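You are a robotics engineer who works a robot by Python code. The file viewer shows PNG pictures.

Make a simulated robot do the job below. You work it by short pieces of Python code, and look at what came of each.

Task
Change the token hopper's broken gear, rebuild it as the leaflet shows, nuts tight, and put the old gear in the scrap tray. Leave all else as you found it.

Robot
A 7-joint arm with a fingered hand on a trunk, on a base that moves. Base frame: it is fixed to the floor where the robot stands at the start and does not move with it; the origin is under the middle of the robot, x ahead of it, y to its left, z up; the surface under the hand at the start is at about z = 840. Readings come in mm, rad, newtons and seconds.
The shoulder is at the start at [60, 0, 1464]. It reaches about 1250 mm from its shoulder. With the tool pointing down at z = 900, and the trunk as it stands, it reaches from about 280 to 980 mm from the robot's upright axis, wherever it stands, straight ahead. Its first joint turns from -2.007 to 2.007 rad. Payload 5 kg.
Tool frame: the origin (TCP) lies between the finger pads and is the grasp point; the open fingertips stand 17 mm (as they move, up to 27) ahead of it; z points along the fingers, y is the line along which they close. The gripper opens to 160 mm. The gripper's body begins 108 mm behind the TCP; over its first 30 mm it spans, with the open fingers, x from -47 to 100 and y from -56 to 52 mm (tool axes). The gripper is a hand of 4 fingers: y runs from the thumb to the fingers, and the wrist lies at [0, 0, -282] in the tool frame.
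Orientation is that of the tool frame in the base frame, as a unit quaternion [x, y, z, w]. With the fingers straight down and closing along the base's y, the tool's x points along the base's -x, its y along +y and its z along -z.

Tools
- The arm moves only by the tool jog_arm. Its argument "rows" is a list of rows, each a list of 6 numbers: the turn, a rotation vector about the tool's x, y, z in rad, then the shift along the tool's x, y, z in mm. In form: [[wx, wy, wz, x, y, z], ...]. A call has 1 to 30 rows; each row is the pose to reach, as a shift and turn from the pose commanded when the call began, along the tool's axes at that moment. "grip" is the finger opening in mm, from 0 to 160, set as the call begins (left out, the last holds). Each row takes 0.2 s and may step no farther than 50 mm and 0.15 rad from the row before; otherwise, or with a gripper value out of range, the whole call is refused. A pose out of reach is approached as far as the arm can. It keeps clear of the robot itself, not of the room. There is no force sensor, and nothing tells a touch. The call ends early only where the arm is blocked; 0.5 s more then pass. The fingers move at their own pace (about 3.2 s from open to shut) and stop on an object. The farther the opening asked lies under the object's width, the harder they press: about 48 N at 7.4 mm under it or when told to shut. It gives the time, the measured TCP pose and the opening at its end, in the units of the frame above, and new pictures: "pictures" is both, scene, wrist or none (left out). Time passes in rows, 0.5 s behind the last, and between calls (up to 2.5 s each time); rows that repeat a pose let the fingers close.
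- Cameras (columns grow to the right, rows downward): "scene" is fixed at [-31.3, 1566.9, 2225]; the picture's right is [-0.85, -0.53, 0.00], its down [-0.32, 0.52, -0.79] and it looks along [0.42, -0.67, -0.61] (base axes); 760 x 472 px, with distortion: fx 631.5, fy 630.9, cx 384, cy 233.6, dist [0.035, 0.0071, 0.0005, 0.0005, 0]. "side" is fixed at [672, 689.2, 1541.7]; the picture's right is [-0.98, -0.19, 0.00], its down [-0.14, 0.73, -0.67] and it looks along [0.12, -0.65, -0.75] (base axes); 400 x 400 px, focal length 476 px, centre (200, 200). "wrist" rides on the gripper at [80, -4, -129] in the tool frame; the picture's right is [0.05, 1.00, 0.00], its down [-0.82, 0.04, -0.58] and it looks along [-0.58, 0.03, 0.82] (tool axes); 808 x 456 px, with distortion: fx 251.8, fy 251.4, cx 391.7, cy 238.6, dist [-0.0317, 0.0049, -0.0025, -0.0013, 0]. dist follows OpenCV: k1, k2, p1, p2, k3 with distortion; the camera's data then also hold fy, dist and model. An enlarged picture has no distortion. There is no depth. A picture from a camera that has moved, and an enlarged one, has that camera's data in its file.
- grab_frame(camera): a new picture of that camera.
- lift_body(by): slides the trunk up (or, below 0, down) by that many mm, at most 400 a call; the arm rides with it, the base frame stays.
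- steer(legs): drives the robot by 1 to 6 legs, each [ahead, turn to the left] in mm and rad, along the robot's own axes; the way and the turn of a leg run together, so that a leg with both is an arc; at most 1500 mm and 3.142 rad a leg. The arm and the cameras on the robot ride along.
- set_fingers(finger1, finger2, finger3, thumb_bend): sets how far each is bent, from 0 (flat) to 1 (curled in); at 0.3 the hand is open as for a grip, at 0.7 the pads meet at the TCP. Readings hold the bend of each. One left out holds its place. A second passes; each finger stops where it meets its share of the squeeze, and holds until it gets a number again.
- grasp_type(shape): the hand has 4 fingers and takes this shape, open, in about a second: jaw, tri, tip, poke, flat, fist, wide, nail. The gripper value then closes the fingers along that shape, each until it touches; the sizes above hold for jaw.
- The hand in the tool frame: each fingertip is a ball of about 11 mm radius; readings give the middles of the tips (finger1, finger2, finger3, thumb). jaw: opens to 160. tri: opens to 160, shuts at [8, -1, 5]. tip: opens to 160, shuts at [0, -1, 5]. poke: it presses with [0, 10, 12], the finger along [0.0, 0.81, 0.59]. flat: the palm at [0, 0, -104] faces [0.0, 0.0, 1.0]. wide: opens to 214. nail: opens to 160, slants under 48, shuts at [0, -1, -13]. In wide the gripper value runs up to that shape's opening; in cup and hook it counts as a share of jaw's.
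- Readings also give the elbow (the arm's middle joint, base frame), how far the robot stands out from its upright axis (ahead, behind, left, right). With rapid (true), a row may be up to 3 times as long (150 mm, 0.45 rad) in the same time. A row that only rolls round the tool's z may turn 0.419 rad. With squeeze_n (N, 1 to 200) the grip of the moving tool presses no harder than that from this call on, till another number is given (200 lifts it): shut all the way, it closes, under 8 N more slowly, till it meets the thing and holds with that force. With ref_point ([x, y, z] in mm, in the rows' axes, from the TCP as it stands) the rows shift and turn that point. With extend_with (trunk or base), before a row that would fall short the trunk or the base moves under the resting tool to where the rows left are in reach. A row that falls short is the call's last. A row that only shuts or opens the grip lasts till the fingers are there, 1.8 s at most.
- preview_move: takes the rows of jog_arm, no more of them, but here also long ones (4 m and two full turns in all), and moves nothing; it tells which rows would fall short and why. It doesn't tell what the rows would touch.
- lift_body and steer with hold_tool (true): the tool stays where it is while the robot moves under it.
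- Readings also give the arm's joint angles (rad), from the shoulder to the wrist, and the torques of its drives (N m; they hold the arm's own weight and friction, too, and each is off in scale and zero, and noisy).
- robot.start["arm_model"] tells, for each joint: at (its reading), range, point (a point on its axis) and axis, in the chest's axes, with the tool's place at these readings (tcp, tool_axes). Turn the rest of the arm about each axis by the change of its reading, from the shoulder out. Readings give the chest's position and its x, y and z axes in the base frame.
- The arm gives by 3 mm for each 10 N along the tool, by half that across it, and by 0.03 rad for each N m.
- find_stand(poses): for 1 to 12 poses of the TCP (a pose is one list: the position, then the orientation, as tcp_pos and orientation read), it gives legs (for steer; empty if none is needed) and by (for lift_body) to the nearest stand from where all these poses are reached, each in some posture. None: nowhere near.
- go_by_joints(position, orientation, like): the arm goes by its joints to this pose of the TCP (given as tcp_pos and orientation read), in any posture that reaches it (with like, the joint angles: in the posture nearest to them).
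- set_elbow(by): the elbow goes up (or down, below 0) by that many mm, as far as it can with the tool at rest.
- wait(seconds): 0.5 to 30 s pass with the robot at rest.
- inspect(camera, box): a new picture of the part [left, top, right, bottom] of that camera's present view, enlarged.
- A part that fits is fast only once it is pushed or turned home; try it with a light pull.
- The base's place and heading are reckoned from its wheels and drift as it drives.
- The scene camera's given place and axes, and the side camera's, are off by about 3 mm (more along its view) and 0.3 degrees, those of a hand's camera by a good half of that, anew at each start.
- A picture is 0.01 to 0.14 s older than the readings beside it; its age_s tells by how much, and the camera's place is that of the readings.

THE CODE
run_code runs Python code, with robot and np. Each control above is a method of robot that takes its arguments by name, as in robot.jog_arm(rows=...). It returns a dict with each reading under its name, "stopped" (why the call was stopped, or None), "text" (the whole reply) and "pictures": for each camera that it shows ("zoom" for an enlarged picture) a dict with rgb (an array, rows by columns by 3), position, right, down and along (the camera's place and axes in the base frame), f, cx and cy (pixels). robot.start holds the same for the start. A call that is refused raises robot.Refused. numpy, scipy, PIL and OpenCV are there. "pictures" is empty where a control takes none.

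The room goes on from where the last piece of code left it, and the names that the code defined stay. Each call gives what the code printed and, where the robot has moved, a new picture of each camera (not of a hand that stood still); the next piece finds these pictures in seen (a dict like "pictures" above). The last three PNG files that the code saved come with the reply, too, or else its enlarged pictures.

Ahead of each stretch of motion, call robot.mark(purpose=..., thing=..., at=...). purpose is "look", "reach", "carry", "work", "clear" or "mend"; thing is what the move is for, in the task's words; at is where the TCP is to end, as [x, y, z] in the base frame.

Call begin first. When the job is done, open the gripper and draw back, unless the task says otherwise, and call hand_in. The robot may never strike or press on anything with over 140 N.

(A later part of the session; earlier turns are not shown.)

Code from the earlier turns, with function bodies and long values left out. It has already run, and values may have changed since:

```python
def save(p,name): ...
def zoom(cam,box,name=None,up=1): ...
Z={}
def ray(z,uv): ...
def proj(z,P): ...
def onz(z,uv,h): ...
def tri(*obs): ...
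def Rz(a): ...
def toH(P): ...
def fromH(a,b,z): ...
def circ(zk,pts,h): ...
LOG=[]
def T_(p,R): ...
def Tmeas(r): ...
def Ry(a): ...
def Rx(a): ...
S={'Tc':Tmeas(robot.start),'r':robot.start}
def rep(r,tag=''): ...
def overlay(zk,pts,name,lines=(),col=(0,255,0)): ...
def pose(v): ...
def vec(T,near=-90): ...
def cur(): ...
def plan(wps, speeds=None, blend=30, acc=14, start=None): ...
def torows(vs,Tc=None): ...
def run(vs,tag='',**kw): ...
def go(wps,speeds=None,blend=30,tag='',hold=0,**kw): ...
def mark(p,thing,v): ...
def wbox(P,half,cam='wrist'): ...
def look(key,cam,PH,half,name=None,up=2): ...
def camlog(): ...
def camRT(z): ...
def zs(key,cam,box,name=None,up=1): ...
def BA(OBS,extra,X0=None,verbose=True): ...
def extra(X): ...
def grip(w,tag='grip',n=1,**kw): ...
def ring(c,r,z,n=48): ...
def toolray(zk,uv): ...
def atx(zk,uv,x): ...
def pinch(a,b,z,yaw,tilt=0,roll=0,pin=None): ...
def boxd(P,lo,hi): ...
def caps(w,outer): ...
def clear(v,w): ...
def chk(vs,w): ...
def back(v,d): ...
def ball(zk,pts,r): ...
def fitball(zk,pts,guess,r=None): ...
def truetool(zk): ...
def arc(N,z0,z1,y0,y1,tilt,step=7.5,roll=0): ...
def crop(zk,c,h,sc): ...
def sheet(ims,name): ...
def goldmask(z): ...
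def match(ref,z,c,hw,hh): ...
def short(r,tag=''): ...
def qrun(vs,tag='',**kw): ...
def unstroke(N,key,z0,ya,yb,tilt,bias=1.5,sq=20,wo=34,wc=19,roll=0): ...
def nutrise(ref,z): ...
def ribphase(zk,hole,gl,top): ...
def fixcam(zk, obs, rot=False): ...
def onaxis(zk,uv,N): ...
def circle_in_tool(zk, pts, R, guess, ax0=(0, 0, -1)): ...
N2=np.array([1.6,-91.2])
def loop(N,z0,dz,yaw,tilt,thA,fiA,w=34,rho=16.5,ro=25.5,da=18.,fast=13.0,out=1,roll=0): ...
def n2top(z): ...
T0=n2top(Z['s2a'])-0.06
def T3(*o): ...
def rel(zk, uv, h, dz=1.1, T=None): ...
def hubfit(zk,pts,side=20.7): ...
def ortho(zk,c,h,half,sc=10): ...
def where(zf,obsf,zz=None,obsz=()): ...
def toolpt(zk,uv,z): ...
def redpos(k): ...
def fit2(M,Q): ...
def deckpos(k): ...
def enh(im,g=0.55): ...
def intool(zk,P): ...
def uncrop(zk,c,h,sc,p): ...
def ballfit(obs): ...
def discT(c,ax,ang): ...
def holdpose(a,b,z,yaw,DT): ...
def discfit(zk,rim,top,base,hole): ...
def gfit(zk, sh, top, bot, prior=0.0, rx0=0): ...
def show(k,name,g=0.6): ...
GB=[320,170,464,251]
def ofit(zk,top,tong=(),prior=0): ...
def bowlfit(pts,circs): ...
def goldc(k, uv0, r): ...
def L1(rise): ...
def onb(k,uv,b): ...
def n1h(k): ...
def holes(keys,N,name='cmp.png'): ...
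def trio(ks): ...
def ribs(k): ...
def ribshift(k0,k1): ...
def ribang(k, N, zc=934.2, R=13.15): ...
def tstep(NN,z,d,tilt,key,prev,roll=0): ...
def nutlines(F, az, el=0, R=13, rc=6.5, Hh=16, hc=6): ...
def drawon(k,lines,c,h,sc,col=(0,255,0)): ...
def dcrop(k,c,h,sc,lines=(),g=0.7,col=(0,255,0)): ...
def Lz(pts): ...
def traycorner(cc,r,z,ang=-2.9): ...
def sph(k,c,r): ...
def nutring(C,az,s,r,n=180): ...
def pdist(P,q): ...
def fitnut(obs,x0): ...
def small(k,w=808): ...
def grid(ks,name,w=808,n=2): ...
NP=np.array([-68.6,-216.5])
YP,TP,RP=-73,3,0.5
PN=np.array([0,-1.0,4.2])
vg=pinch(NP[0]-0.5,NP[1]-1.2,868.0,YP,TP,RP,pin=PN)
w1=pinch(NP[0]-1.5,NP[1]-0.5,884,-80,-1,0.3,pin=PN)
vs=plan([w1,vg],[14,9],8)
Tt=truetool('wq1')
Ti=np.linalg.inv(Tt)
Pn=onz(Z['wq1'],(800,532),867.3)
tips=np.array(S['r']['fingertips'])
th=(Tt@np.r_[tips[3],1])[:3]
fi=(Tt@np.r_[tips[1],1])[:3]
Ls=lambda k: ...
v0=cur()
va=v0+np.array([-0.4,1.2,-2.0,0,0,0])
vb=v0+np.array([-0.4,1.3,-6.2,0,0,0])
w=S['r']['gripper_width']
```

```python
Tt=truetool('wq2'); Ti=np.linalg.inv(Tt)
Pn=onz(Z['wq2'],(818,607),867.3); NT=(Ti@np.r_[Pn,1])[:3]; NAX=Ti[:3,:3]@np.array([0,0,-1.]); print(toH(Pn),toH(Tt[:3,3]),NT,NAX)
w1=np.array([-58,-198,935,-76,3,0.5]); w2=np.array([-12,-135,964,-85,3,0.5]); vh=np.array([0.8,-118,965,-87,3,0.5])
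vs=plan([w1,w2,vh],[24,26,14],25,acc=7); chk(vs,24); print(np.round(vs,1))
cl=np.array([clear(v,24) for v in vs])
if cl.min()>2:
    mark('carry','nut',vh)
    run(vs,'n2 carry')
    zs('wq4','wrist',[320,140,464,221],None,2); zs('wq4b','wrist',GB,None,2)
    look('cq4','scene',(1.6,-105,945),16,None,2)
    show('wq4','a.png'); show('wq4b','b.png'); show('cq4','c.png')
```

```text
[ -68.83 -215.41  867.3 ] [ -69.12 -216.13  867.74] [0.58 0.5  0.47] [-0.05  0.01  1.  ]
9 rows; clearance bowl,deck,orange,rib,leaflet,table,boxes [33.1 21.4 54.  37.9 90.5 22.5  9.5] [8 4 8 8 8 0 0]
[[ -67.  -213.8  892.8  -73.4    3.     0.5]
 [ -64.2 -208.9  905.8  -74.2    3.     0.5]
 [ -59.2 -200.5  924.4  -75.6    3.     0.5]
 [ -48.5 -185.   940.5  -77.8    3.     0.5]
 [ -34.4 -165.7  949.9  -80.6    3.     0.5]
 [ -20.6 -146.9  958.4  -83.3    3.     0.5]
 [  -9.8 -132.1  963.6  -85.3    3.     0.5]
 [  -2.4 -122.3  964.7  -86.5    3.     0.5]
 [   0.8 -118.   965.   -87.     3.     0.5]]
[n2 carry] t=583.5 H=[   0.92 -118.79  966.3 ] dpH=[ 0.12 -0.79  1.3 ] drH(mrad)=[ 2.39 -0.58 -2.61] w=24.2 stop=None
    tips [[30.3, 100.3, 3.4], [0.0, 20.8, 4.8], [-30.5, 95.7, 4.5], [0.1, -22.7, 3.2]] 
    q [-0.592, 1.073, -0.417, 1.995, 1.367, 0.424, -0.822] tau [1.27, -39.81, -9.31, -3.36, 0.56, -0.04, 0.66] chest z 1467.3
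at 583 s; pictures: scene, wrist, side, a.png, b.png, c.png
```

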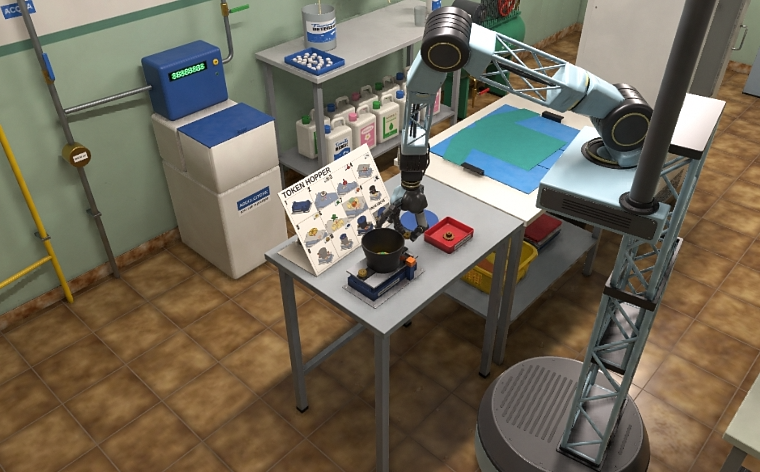

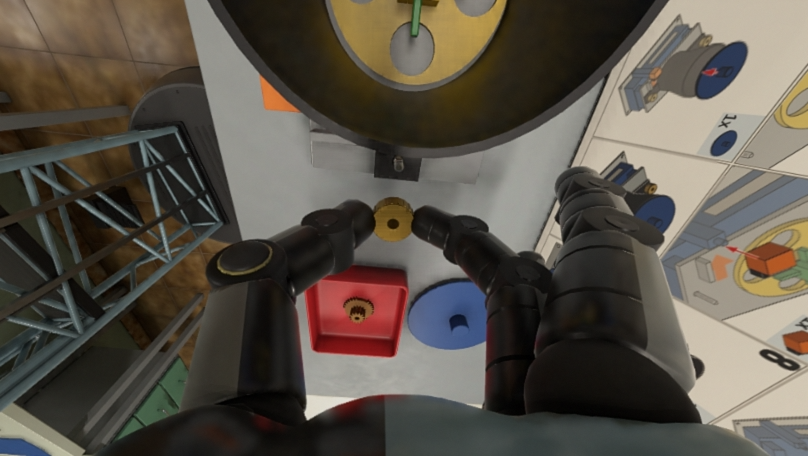

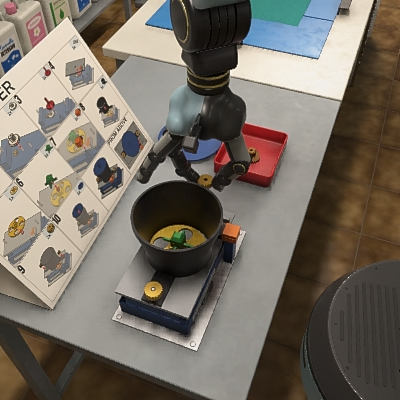

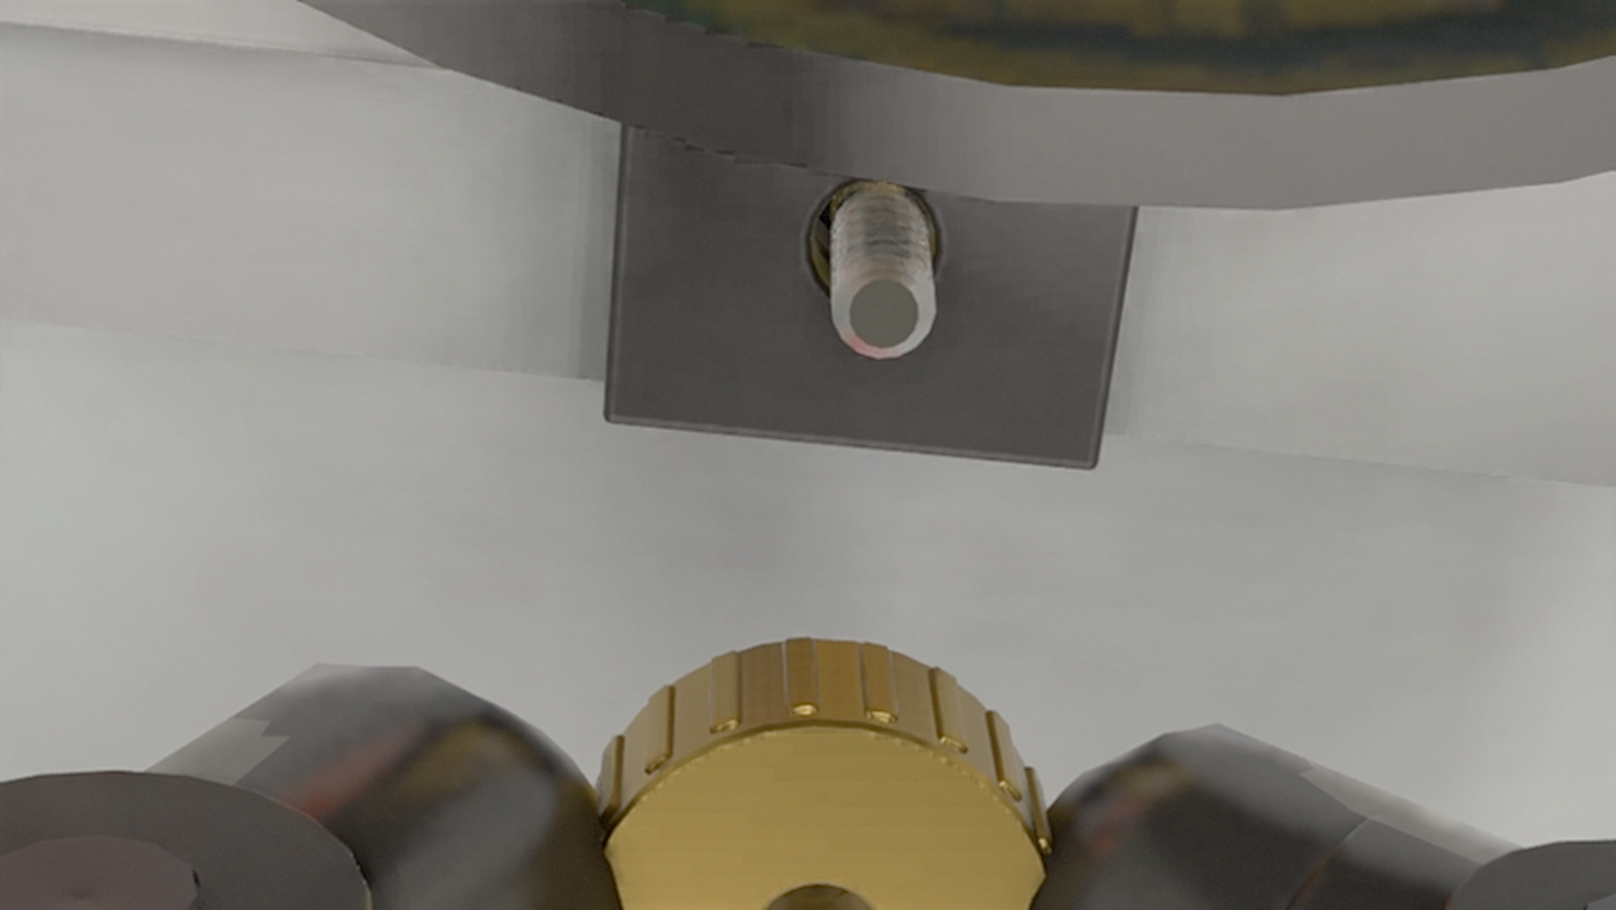

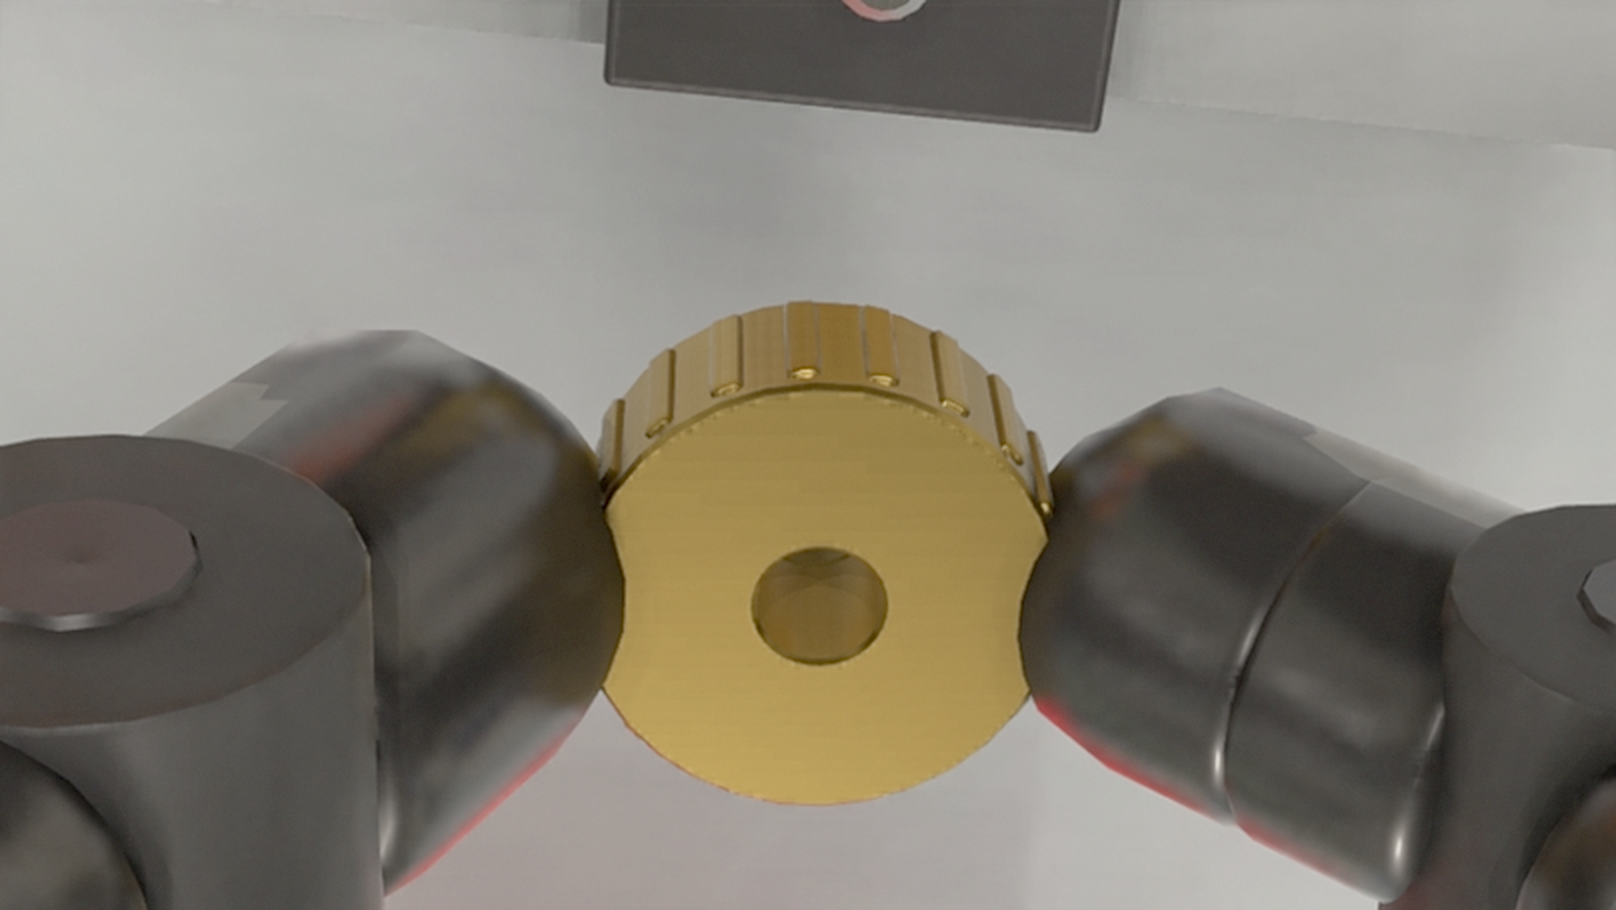

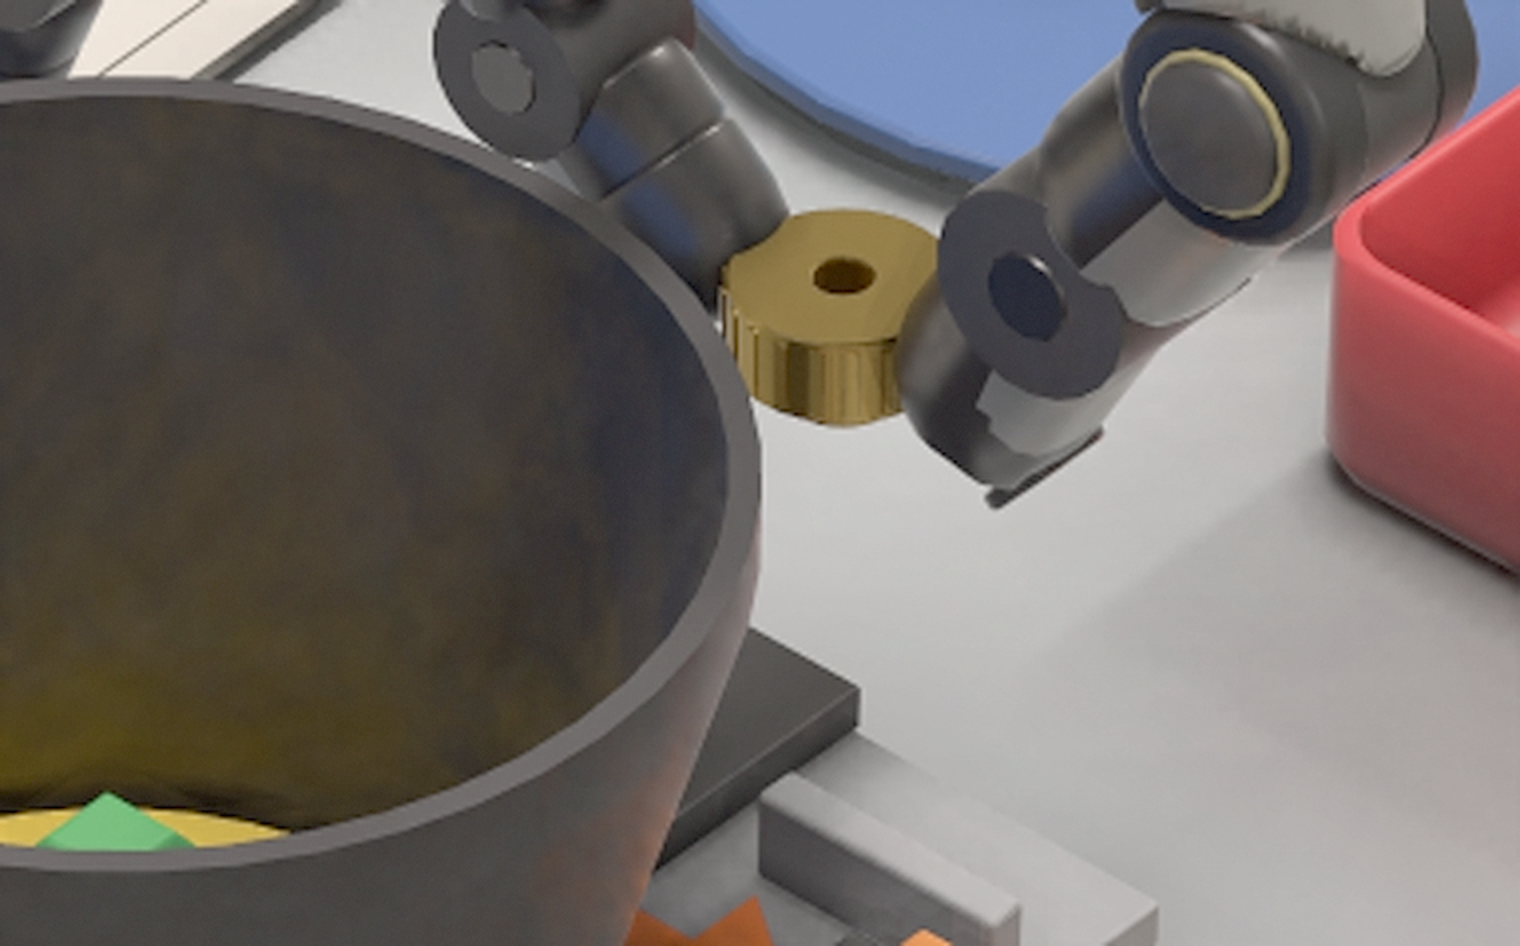

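```python
ST=toH(onz(Z['wq4'],(883,314),939.4)); print('stud',ST, 'axis z', onaxis('wq4',(883,314),N2))
Tt=truetool('wq4')
top=toH((Tt@np.r_[NT,1])[:3]); col=toH((Tt@np.r_[NT+16*NAX,1])[:3]); print('top',top,'collar',col, 'tcp',toH(Tt[:3,3]),cur())
print(T3(('wq4b',(820,606)),('cq4',(844,275))))
print('need',ST[:2]-col[:2])
```

```text
stud [  2.24 -91.6  939.4 ] axis z [  2.15 -91.1  941.16]
top [   1.31 -118.24  965.48] collar [   1.39 -118.12  949.48] tcp [   0.85 -118.87  965.92] [   0.8 -118.   965.   -87.     3.     0.5]
(array([   1.4, -118.4,  965. ]), np.float64(0.0))
need [ 0.85 26.52]
at 583 s; pictures: none, as the robot has not moved
```

```python
TG=np.array([2.1,-91.4])
v0=cur(); vt=v0+np.array([0.7,26.7,-7.2,0,0,0])
vs=[v0+np.array([0.2,7,-0.5,0,0,0]),v0+np.array([0.5,18,-1.5,0,0,0]),v0+np.array([0.7,25.5,-4,0,0,0]),vt]
chk(vs,24)
mark('carry','nut',vt)
run(vs,'n2 near')
def nutnow(k):
    Tt=truetool(k); top=toH((Tt@np.r_[NT,1])[:3]); col=toH((Tt@np.r_[NT+16*NAX,1])[:3]); print('top',np.round(top,2),'collar',np.round(col,2),'need',np.round(TG-col[:2],2)); return top,col
zs('wq5','wrist',GB,None,2); nutnow('wq5')
look('cq5','scene',(1.6,-95,945),12,None,2)
show('wq5','a.png'); show('cq5','b.png')
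```

```text
4 rows; clearance bowl,deck,orange,rib,leaflet,table,boxes [13.2 19.  31.5 16.5 86.2 87.5 30.1] [3 3 3 3 3 3 3]
[n2 near] t=584.7 H=[  2.6  -90.08 959.5 ] dpH=[1.1  1.22 1.7 ] drH(mrad)=[ 1.17 -2.23  0.17] w=24.2 stop=None
    tips [[30.3, 100.3, 3.4], [0.0, 20.8, 4.8], [-30.5, 95.7, 4.5], [0.1, -22.7, 3.2]] 
    q [-0.644, 1.096, -0.431, 1.958, 1.354, 0.442, -0.754] tau [1.83, -40.44, -9.98, -3.53, 0.6, -0.1, 0.72] chest z 1466.9
top [  1.49 -91.16 958.88] collar [  1.6  -91.03 942.88] need [ 0.5  -0.37]
at 585 s; pictures: scene, wrist, side, a.png, b.png
```

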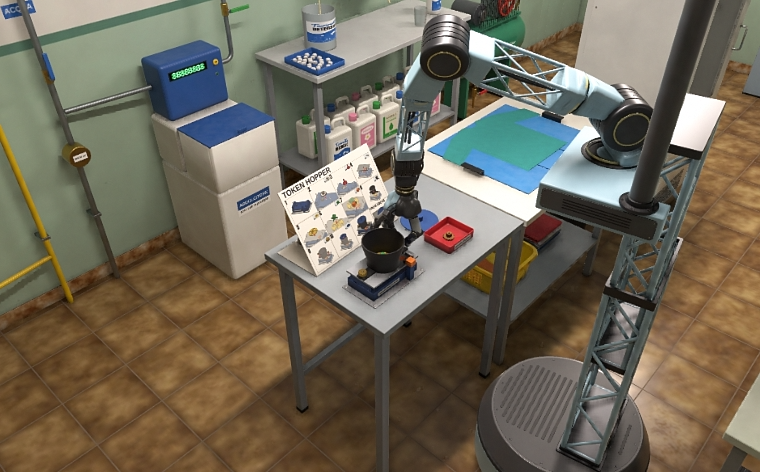

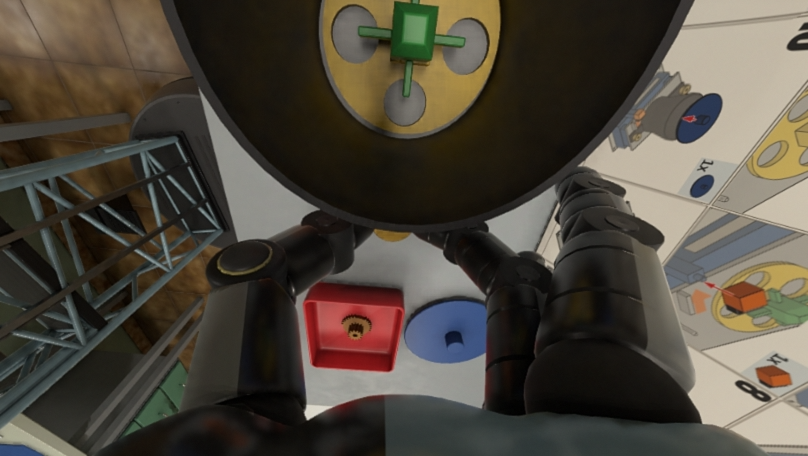

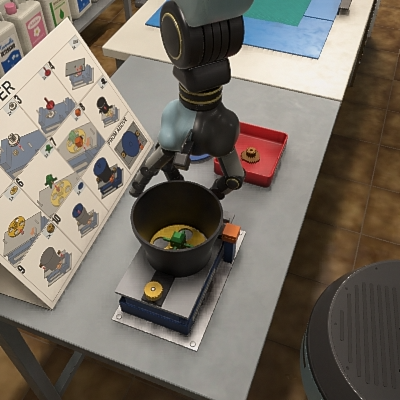

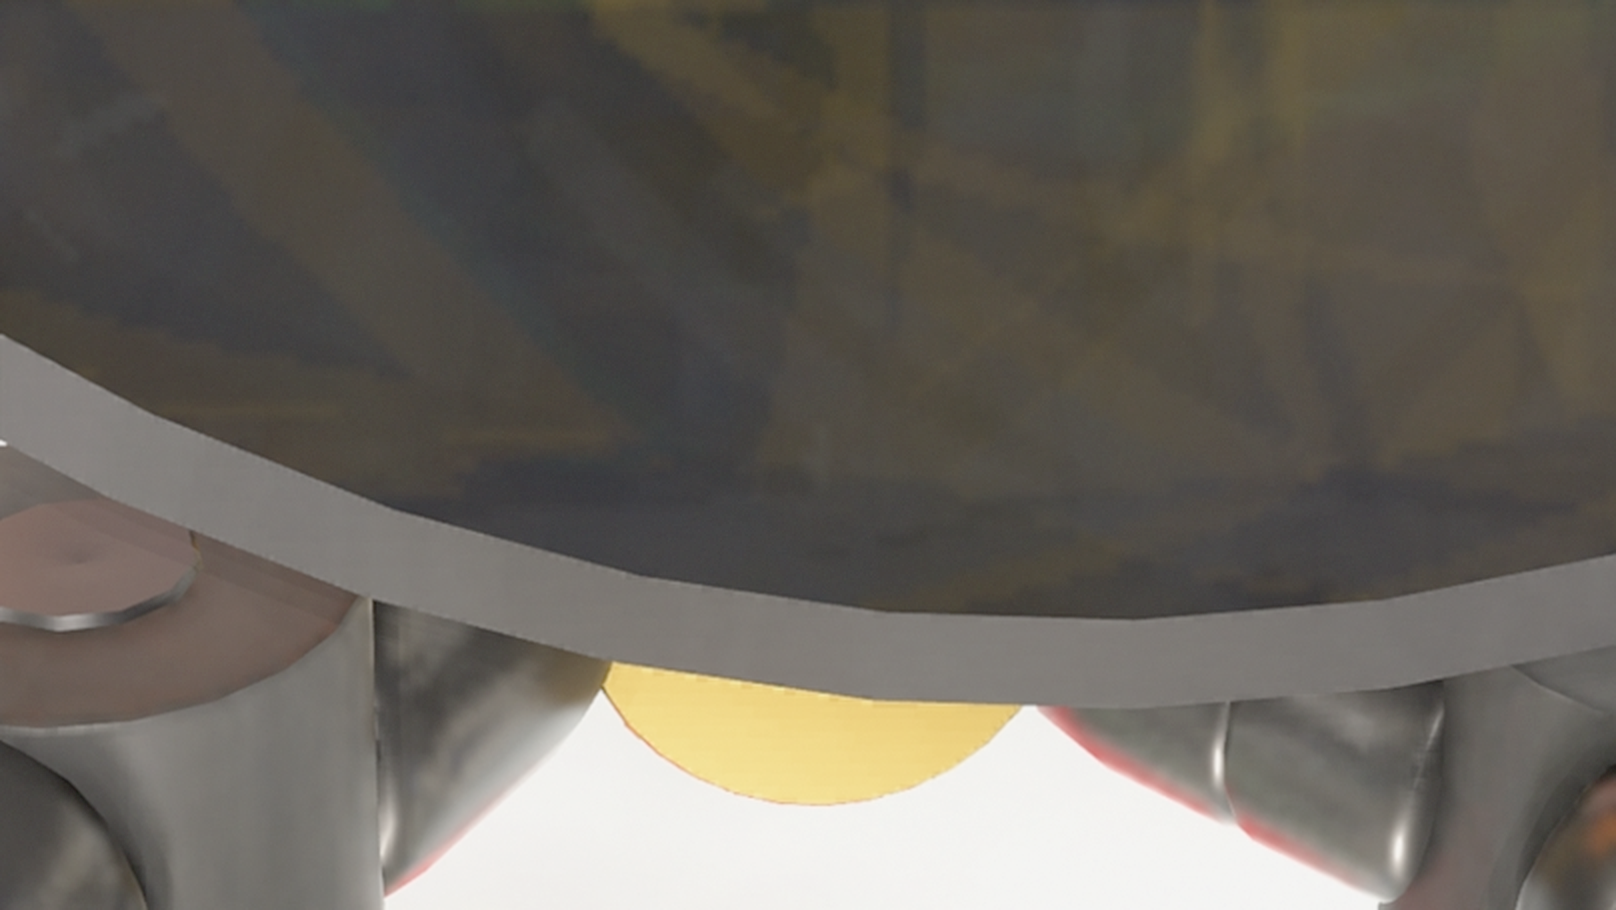

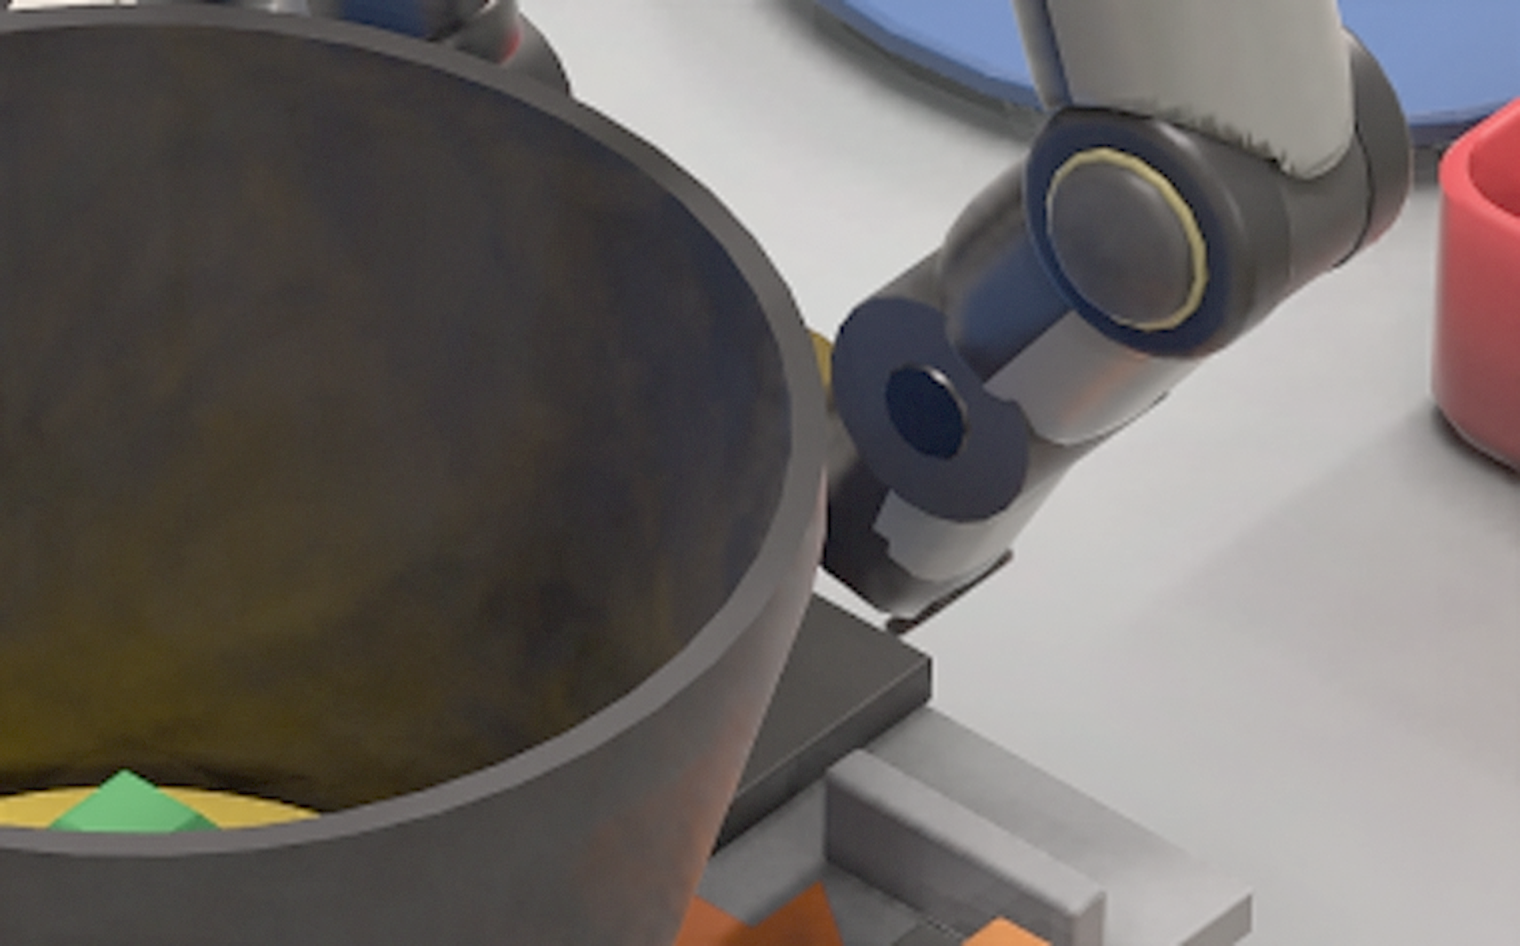

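```python
for k,uvs in (('wq4',[(1285,96),(1005,86),(1280,210),(995,201)]),('wq5',[(1138,620),(880,610),(1132,709),(868,699)])):
    print(k,[np.round(toH(onz(Z[k],uv,1008))[:2],2).tolist() for uv in uvs], np.round(toH(Z[k]['position']),2))
```

```text
wq4 [[10.19, -63.95], [1.52, -64.55], [10.7, -67.39], [1.69, -68.04]] [  -5.96  -46.   1098.8 ]
wq5 [[9.49, -63.89], [0.73, -64.4], [9.85, -67.38], [0.72, -67.92]] [  -6.    -18.94 1092.2 ]
at 585 s; pictures: none, as the robot has not moved
```

```python
v0=cur()
vs=[v0+np.array([-0.1,-0.3,-dz,0,0,0]) for dz in (2,4.5,7,9)]
mark('carry','nut',vs[-1])
run(vs,'n2 enter')
zs('wq6','wrist',GB,None,2); nutnow('wq6')
look('cq6','scene',(1.6,-95,945),12,None,2)
grid(['wq5','wq6','cq5','cq6'],'a.png')
```

```text
[n2 enter] t=585.8 H=[  1.97 -92.13 949.1 ] dpH=[ 0.57 -0.53  0.3 ] drH(mrad)=[ 1.17 -2.23  0.17] w=24.2 stop=None
    tips [[30.3, 100.3, 3.4], [0.0, 20.8, 4.8], [-30.5, 95.7, 4.5], [0.1, -22.7, 3.2]] 
    q [-0.628, 1.112, -0.415, 1.95, 1.372, 0.429, -0.773] tau [1.92, -40.31, -9.63, -3.23, 0.54, -0.07, 0.75] chest z 1466.9
top [  0.72 -92.32 948.52] collar [  0.84 -92.2  932.53] need [1.26 0.8 ]
at 586 s; pictures: scene, wrist, side, a.png
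```

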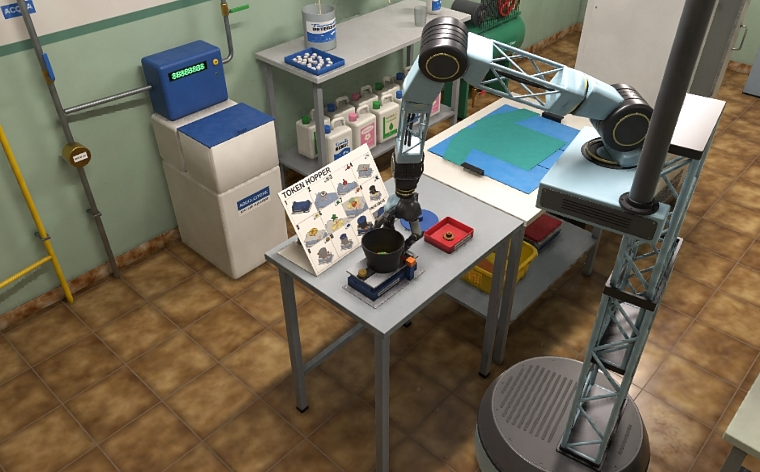

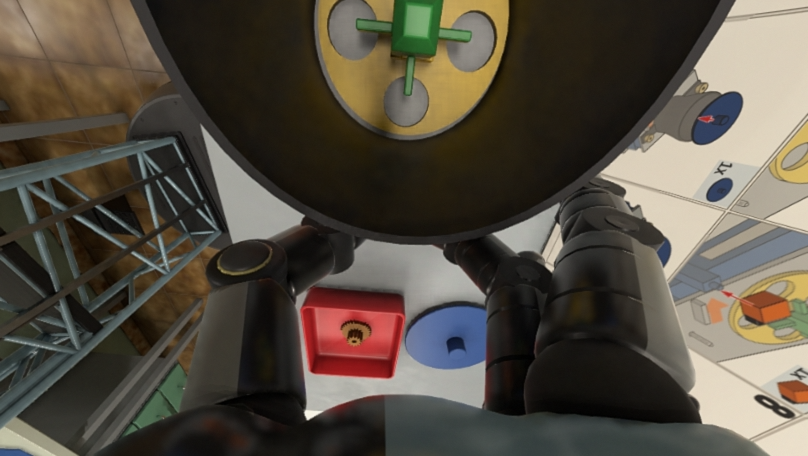

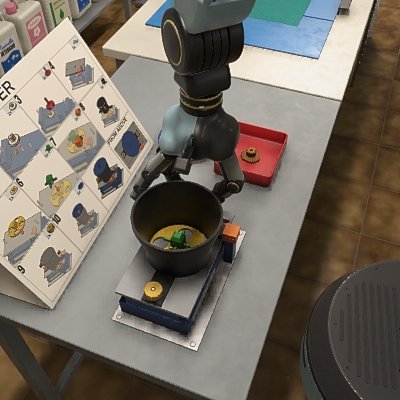

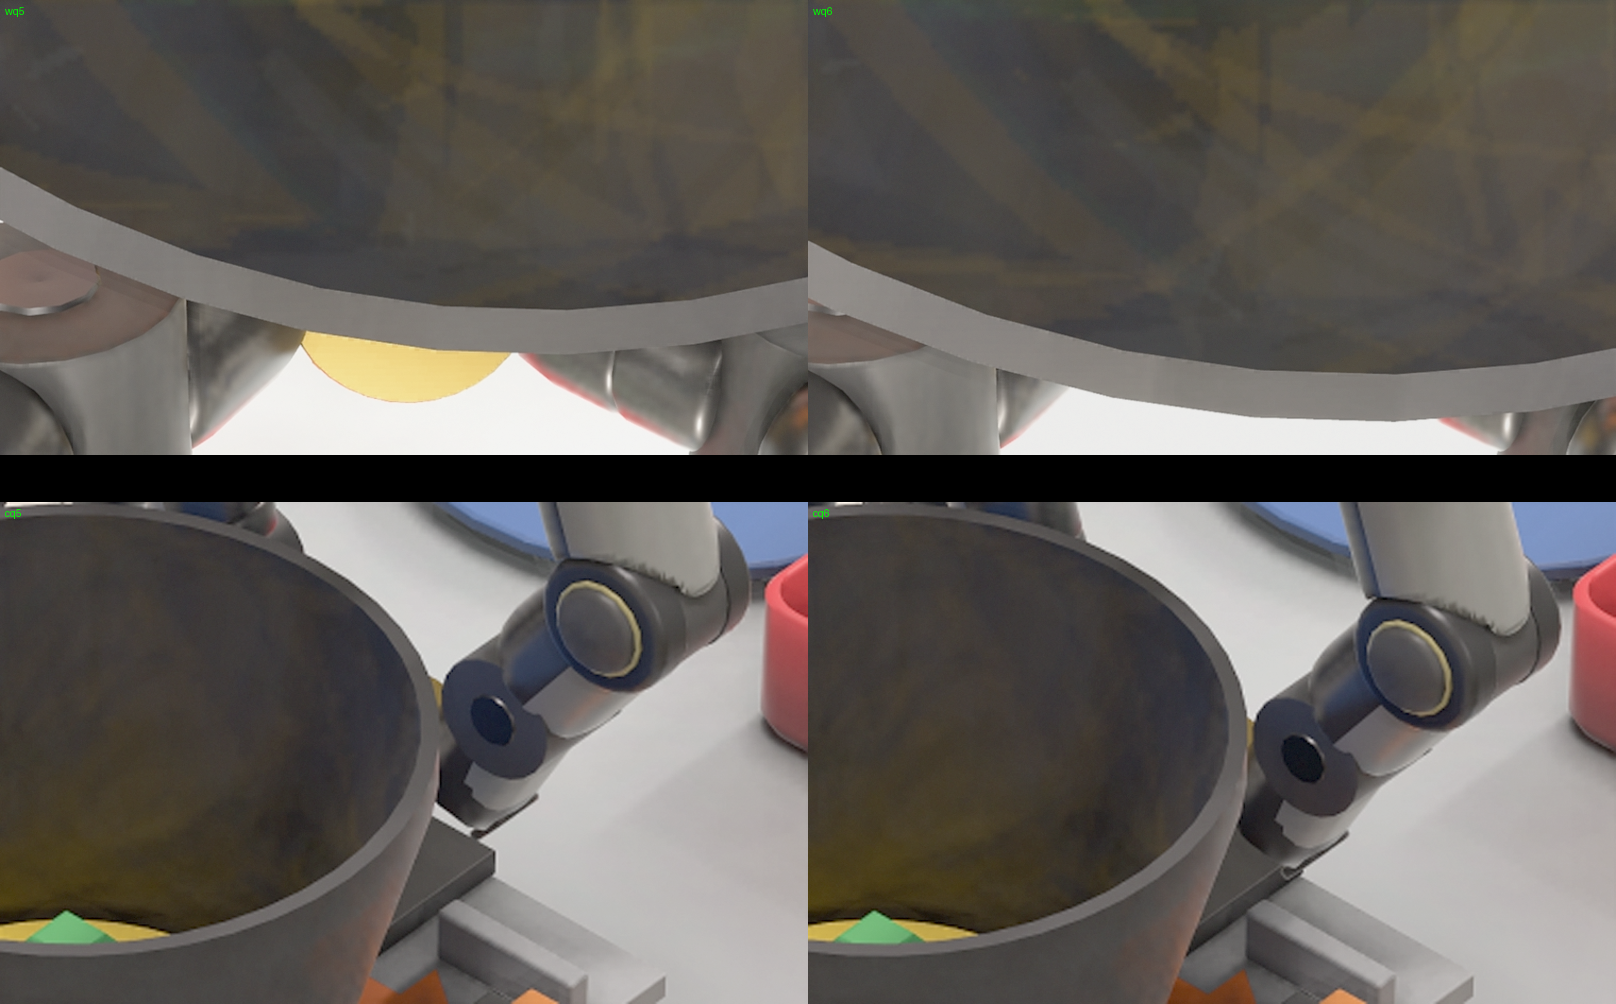

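```python
L2=lambda rise: loop(N2,941.2+0.55*rise,-0.3,-90,30,(248,128),(50,-68),out=1,roll=2.0,rho=15.5)
vs=L2(4); print(len(vs)); print(np.round(vs,1)); chk(vs,34); chk(L2(0),34)
print([(i,e['tag'],np.round(vec(e['Tc'],0),1).tolist()) for i,e in enumerate(LOG) if i>=203 and i<229])
print(N2,T0)
```

```text
23
[[  12.1 -116.9  947.   -90.    30.     2. ]
 [  21.4 -116.9  947.   -90.    30.     2. ]
 [  23.7 -107.   947.   -90.    30.     2. ]
 [  20.2 -104.5  947.   -90.    30.     2. ]
 [  17.6 -101.2  947.   -90.    30.     2. ]
 [  16.   -97.3  947.   -90.    30.     2. ]
 [  15.4  -93.1  946.9  -90.    30.     2. ]
 [  16.1  -88.9  946.9  -90.    30.     2. ]
 [  17.8  -85.   946.9  -90.    30.     2. ]
 [  20.6  -81.8  946.9  -90.    30.     2. ]
 [  15.2  -73.2  946.9  -90.    30.     2. ]
 [   3.2  -73.5  946.9  -90.    30.     2. ]
 [  -8.8  -73.8  946.9  -90.    30.     2. ]
 [ -14.   -82.5  946.9  -90.    30.     2. ]
 [ -11.2  -86.5  946.8  -90.    30.     2. ]
 [  -9.8  -91.1  946.8  -90.    30.     2. ]
 [  -9.9  -96.   946.8  -90.    30.     2. ]
 [ -11.5 -100.6  946.8  -90.    30.     2. ]
 [ -14.4 -104.4  946.8  -90.    30.     2. ]
 [ -18.4 -107.2  946.8  -90.    30.     2. ]
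 [ -15.6 -116.9  946.8  -90.    30.     2. ]
 [  -6.4 -116.9  946.7  -90.    30.     2. ]
 [   2.9 -116.9  946.7  -90.    30.     2. ]]
23 rows; clearance bowl,deck,orange,rib,leaflet,table,boxes [ 6.9  1.8  5.3  4.9 53.4 61.9 16.8] [12 13 12 13  2 22 13]
23 rows; clearance bowl,deck,orange,rib,leaflet,table,boxes [ 7.4  0.8  4.7  2.7 52.3 59.7 15.8] [12 13 12 13  2 22 13]
[(203, 'n1-catch', [3.2, 90.5, 942.8, -99.0, -6.0, -3.0]), (204, 'n1-lean', [2.9, 118.5, 946.6, -90.0, -30.0, -1.0]), (205, 'n1-loop1', [2.9, 118.5, 946.3, -90.0, -30.0, -1.0]), (206, 'n1-loop', [2.9, 118.5, 945.7, -90.0, -30.0, -1.0]), (207, 'n1-loop', [2.9, 118.5, 945.3, -90.0, -30.0, -1.0]), (208, 'n1-loop', [2.9, 118.5, 945.1, -90.0, -30.0, -1.0]), (209, 'n1-loop', [2.9, 118.5, 944.7, -90.0, -30.0, -1.0]), (210, 'n1-loop', [2.9, 118.5, 944.3, -90.0, -30.0, -1.0]), (211, 'n1-to-pinch', [0.7, 94.7, 939.9, -64.0, -30.0, 0.0]), (212, 'n1-pinch', [0.7, 94.7, 939.9, -64.0, -30.0, 0.0]), (213, 'n1-tight', [1.0, 94.8, 939.9, -74.0, -30.0, -0.0]), (214, 'n1-tight', [1.4, 94.9, 939.9, -84.0, -30.0, 0.0]), (215, 'n1-tight', [1.9, 94.9, 939.9, -97.0, -30.0, 0.0]), (216, 'n1-tight', [2.3, 94.8, 939.9, -110.0, -30.0, 0.0]), (217, 'n1-back', [0.6, 94.7, 939.9, -62.0, -30.0, 0.0]), (218, 'n1-pinch', [0.6, 94.7, 939.9, -62.0, -30.0, -0.0]), (219, 'n1-tight', [1.0, 94.8, 939.9, -74.0, -30.0, -0.0]), (220, 'n1-tight', [1.5, 94.9, 939.9, -86.0, -30.0, 0.0]), (221, 'n1-tight', [1.7, 94.9, 939.9, -93.0, -30.0, 0.0]), (222, 'n1-tight', [2.0, 94.9, 939.9, -101.0, -30.0, -0.0]), (223, 'tight', [2.3, 94.8, 939.9, -109.0, -30.0, 0.0]), (224, 'n1-back', [0.6, 94.6, 939.6, -60.0, -30.0, -0.0]), (225, 'n1-pinch', [0.6, 94.6, 939.6, -60.0, -30.0, -0.0]), (226, 'tight', [1.0, 94.8, 939.6, -72.0, -30.0, 0.0]), (227, 'n1-release',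 [1.0, 94.8, 939.6, -72.0, -30.0, 0.0]), (228, 'n1-clear', [-5.2, 116.4, 985.2, -72.6, -28.5, 0.0])]
[  1.6 -91.2] -9.295029707498887
at 586 s; pictures: none, as the robot has not moved
```

```python
pc=toH((pose(cur())@np.r_[NT,1])[:3]); print(pc)
pc[:2]+=[0.1,0.3]
vs=[pinch(pc[0],pc[1],z,y,3,0.5,pin=NT) for z,y in ((946,-85.5),(943.5,-84),(941.6,-83),(941.0,-83))]
vs+=[pinch(pc[0],pc[1],940.9,y,3,0.5,pin=NT) for y in (-86,-91,-95,-97)]
chk(vs,24)
mark('work','nut',vs[-1])
run(vs,'n2 catch')
zs('wq7','wrist',GB,None,2); nutnow('wq7')
look('cq7','scene',(1.6,-95,945),12,None,2)
grid(['cq6','cq7'],'a.png')
```

```text
[  1.86 -90.97 948.36]
8 rows; clearance bowl,deck,orange,rib,leaflet,table,boxes [ 2.3  3.  21.2 -0.2 76.4 71.  13.7] [3 7 7 7 3 4 4]
[n2 catch] t=587.8 H=[  1.37 -93.26 943.3 ] dpH=[-0.03 -2.05  1.96] drH(mrad)=[-4.98 -0.86  5.41] w=23.6 stop=None
    tips [[30.3, 100.3, 3.4], [0.0, 19.4, 4.9], [-30.5, 95.7, 4.5], [0.1, -22.7, 3.2]] 
    q [-0.644, 1.129, -0.428, 1.948, 1.407, 0.429, -0.63] tau [-0.96, -41.04, -6.77, -7.05, 1.54, 0.92, 1.03] chest z 1467.5
top [  1.   -94.08 943.31] collar [  1.09 -94.11 927.31] need [1.01 2.71]
at 588 s; pictures: scene, wrist, side, a.png
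```

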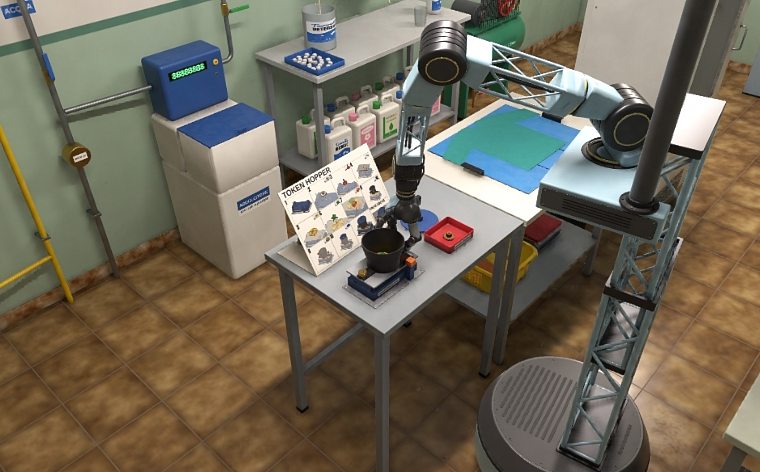

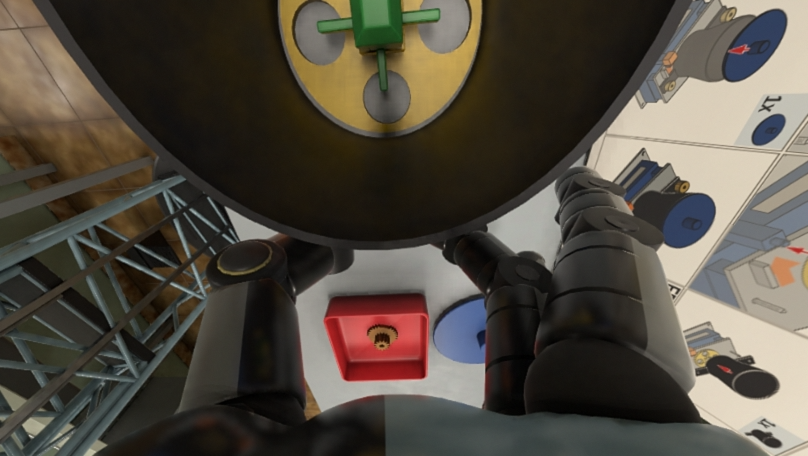

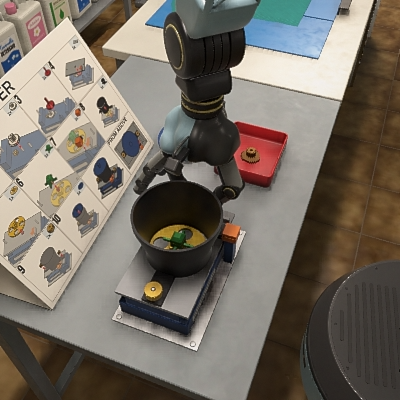

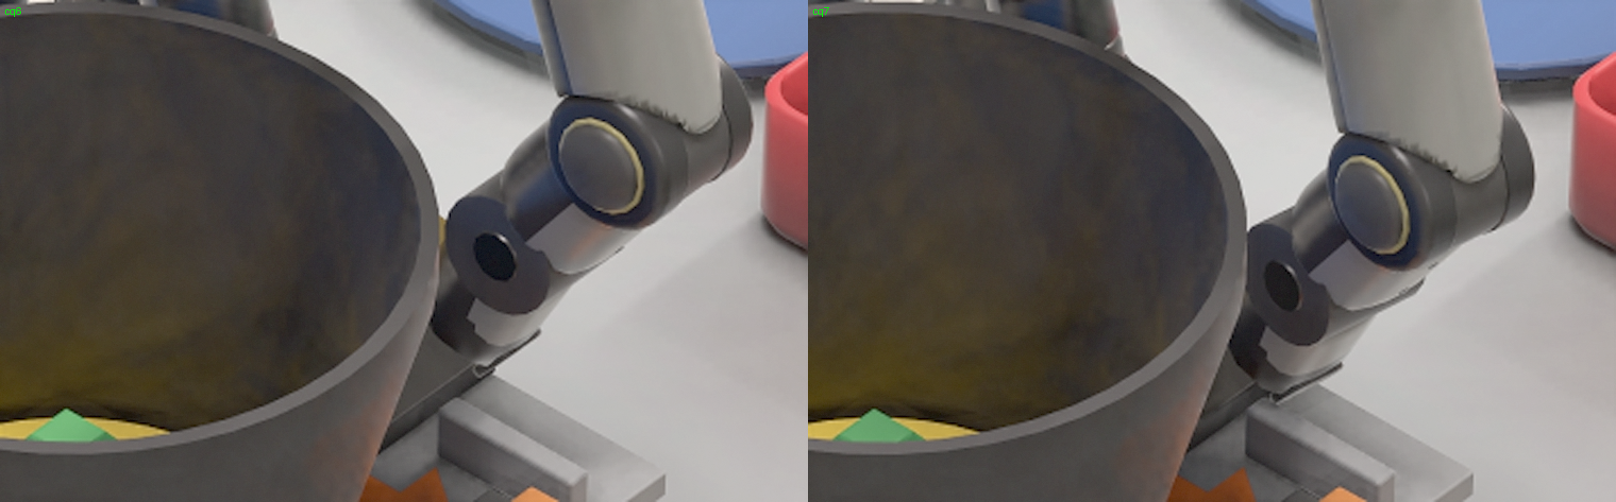

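```python
v0=cur()
vs0=L2(4); st=vs0[-1].copy(); st[2]=947.0
va=v0+np.array([0,-1.5,1.5,1,0,0])
vb=v0+np.array([0,-3,4,3,1,0])
rest=plan([np.array([2.0,-103,947.5,-91,14,1]),st],[12,14],8,start=vb)
vs=[va,vb]+list(rest); chk(vs,34); print(np.round(vs,1))
mark('work','nut',st)
run(vs,'n2 lean',grip=34,squeeze_n=48)
zs('wq8','wrist',[320,130,464,211],None,2)
look('s2b','scene',(*N2,935),14); print('rise',n2top('s2b')-T0 if 0 else '')
try: print('rise',n2top(look('s2b','scene',(*N2,935),14))-T0)
except Exception as e: print(e)
look('cq8','scene',(1.6,-95,945),12,None,2)
show('wq8','a.png'); show('cq8','b.png')
```

```text
15 rows; clearance bowl,deck,orange,rib,leaflet,table,boxes [16.8  6.6 20.4  1.7 71.1 62.2 15.1] [ 0  0  0  0 14 14  0]
[[   1.4  -92.7  942.8  -96.     3.     0.5]
 [   1.4  -94.2  945.3  -94.     4.     0.5]
 [   1.5  -95.5  945.7  -93.6    5.5    0.6]
 [   1.6  -97.2  946.1  -93.     7.4    0.7]
 [   1.7  -98.8  946.5  -92.4    9.2    0.8]
 [   1.8 -100.4  946.9  -91.9   11.1    0.9]
 [   1.9 -102.1  947.3  -91.3   13.     0.9]
 [   2.1 -103.9  947.5  -90.9   15.     1.1]
 [   2.2 -105.9  947.4  -90.8   17.3    1.2]
 [   2.3 -107.8  947.3  -90.7   19.6    1.3]
 [   2.4 -109.8  947.3  -90.5   21.8    1.5]
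 [   2.6 -111.8  947.2  -90.4   24.1    1.6]
 [   2.7 -113.8  947.1  -90.2   26.4    1.8]
 [   2.8 -115.7  947.   -90.1   28.6    1.9]
 [   2.9 -116.9  947.   -90.    30.     2. ]]
[n2 lean] t=591.2 H=[   4.43 -116.91  948.4 ] dpH=[1.53 0.03 1.4 ] drH(mrad)=[-6.38 -0.84  3.39] w=33.9 stop=None
    tips [[29.1, 122.3, -13.3], [0.5, 26.4, 5.3], [-29.8, 122.4, -13.0], [-0.4, -30.3, 4.2]] 
    q [-0.248, 1.136, -0.264, 2.0, 1.73, 0.749, -1.4] tau [1.53, -39.72, -6.31, -2.62, 0.43, 1.09, 0.71] chest z 1467.4
rise 
rise 4.082133282349086
at 591 s; pictures: scene, wrist, side, a.png, b.png
```

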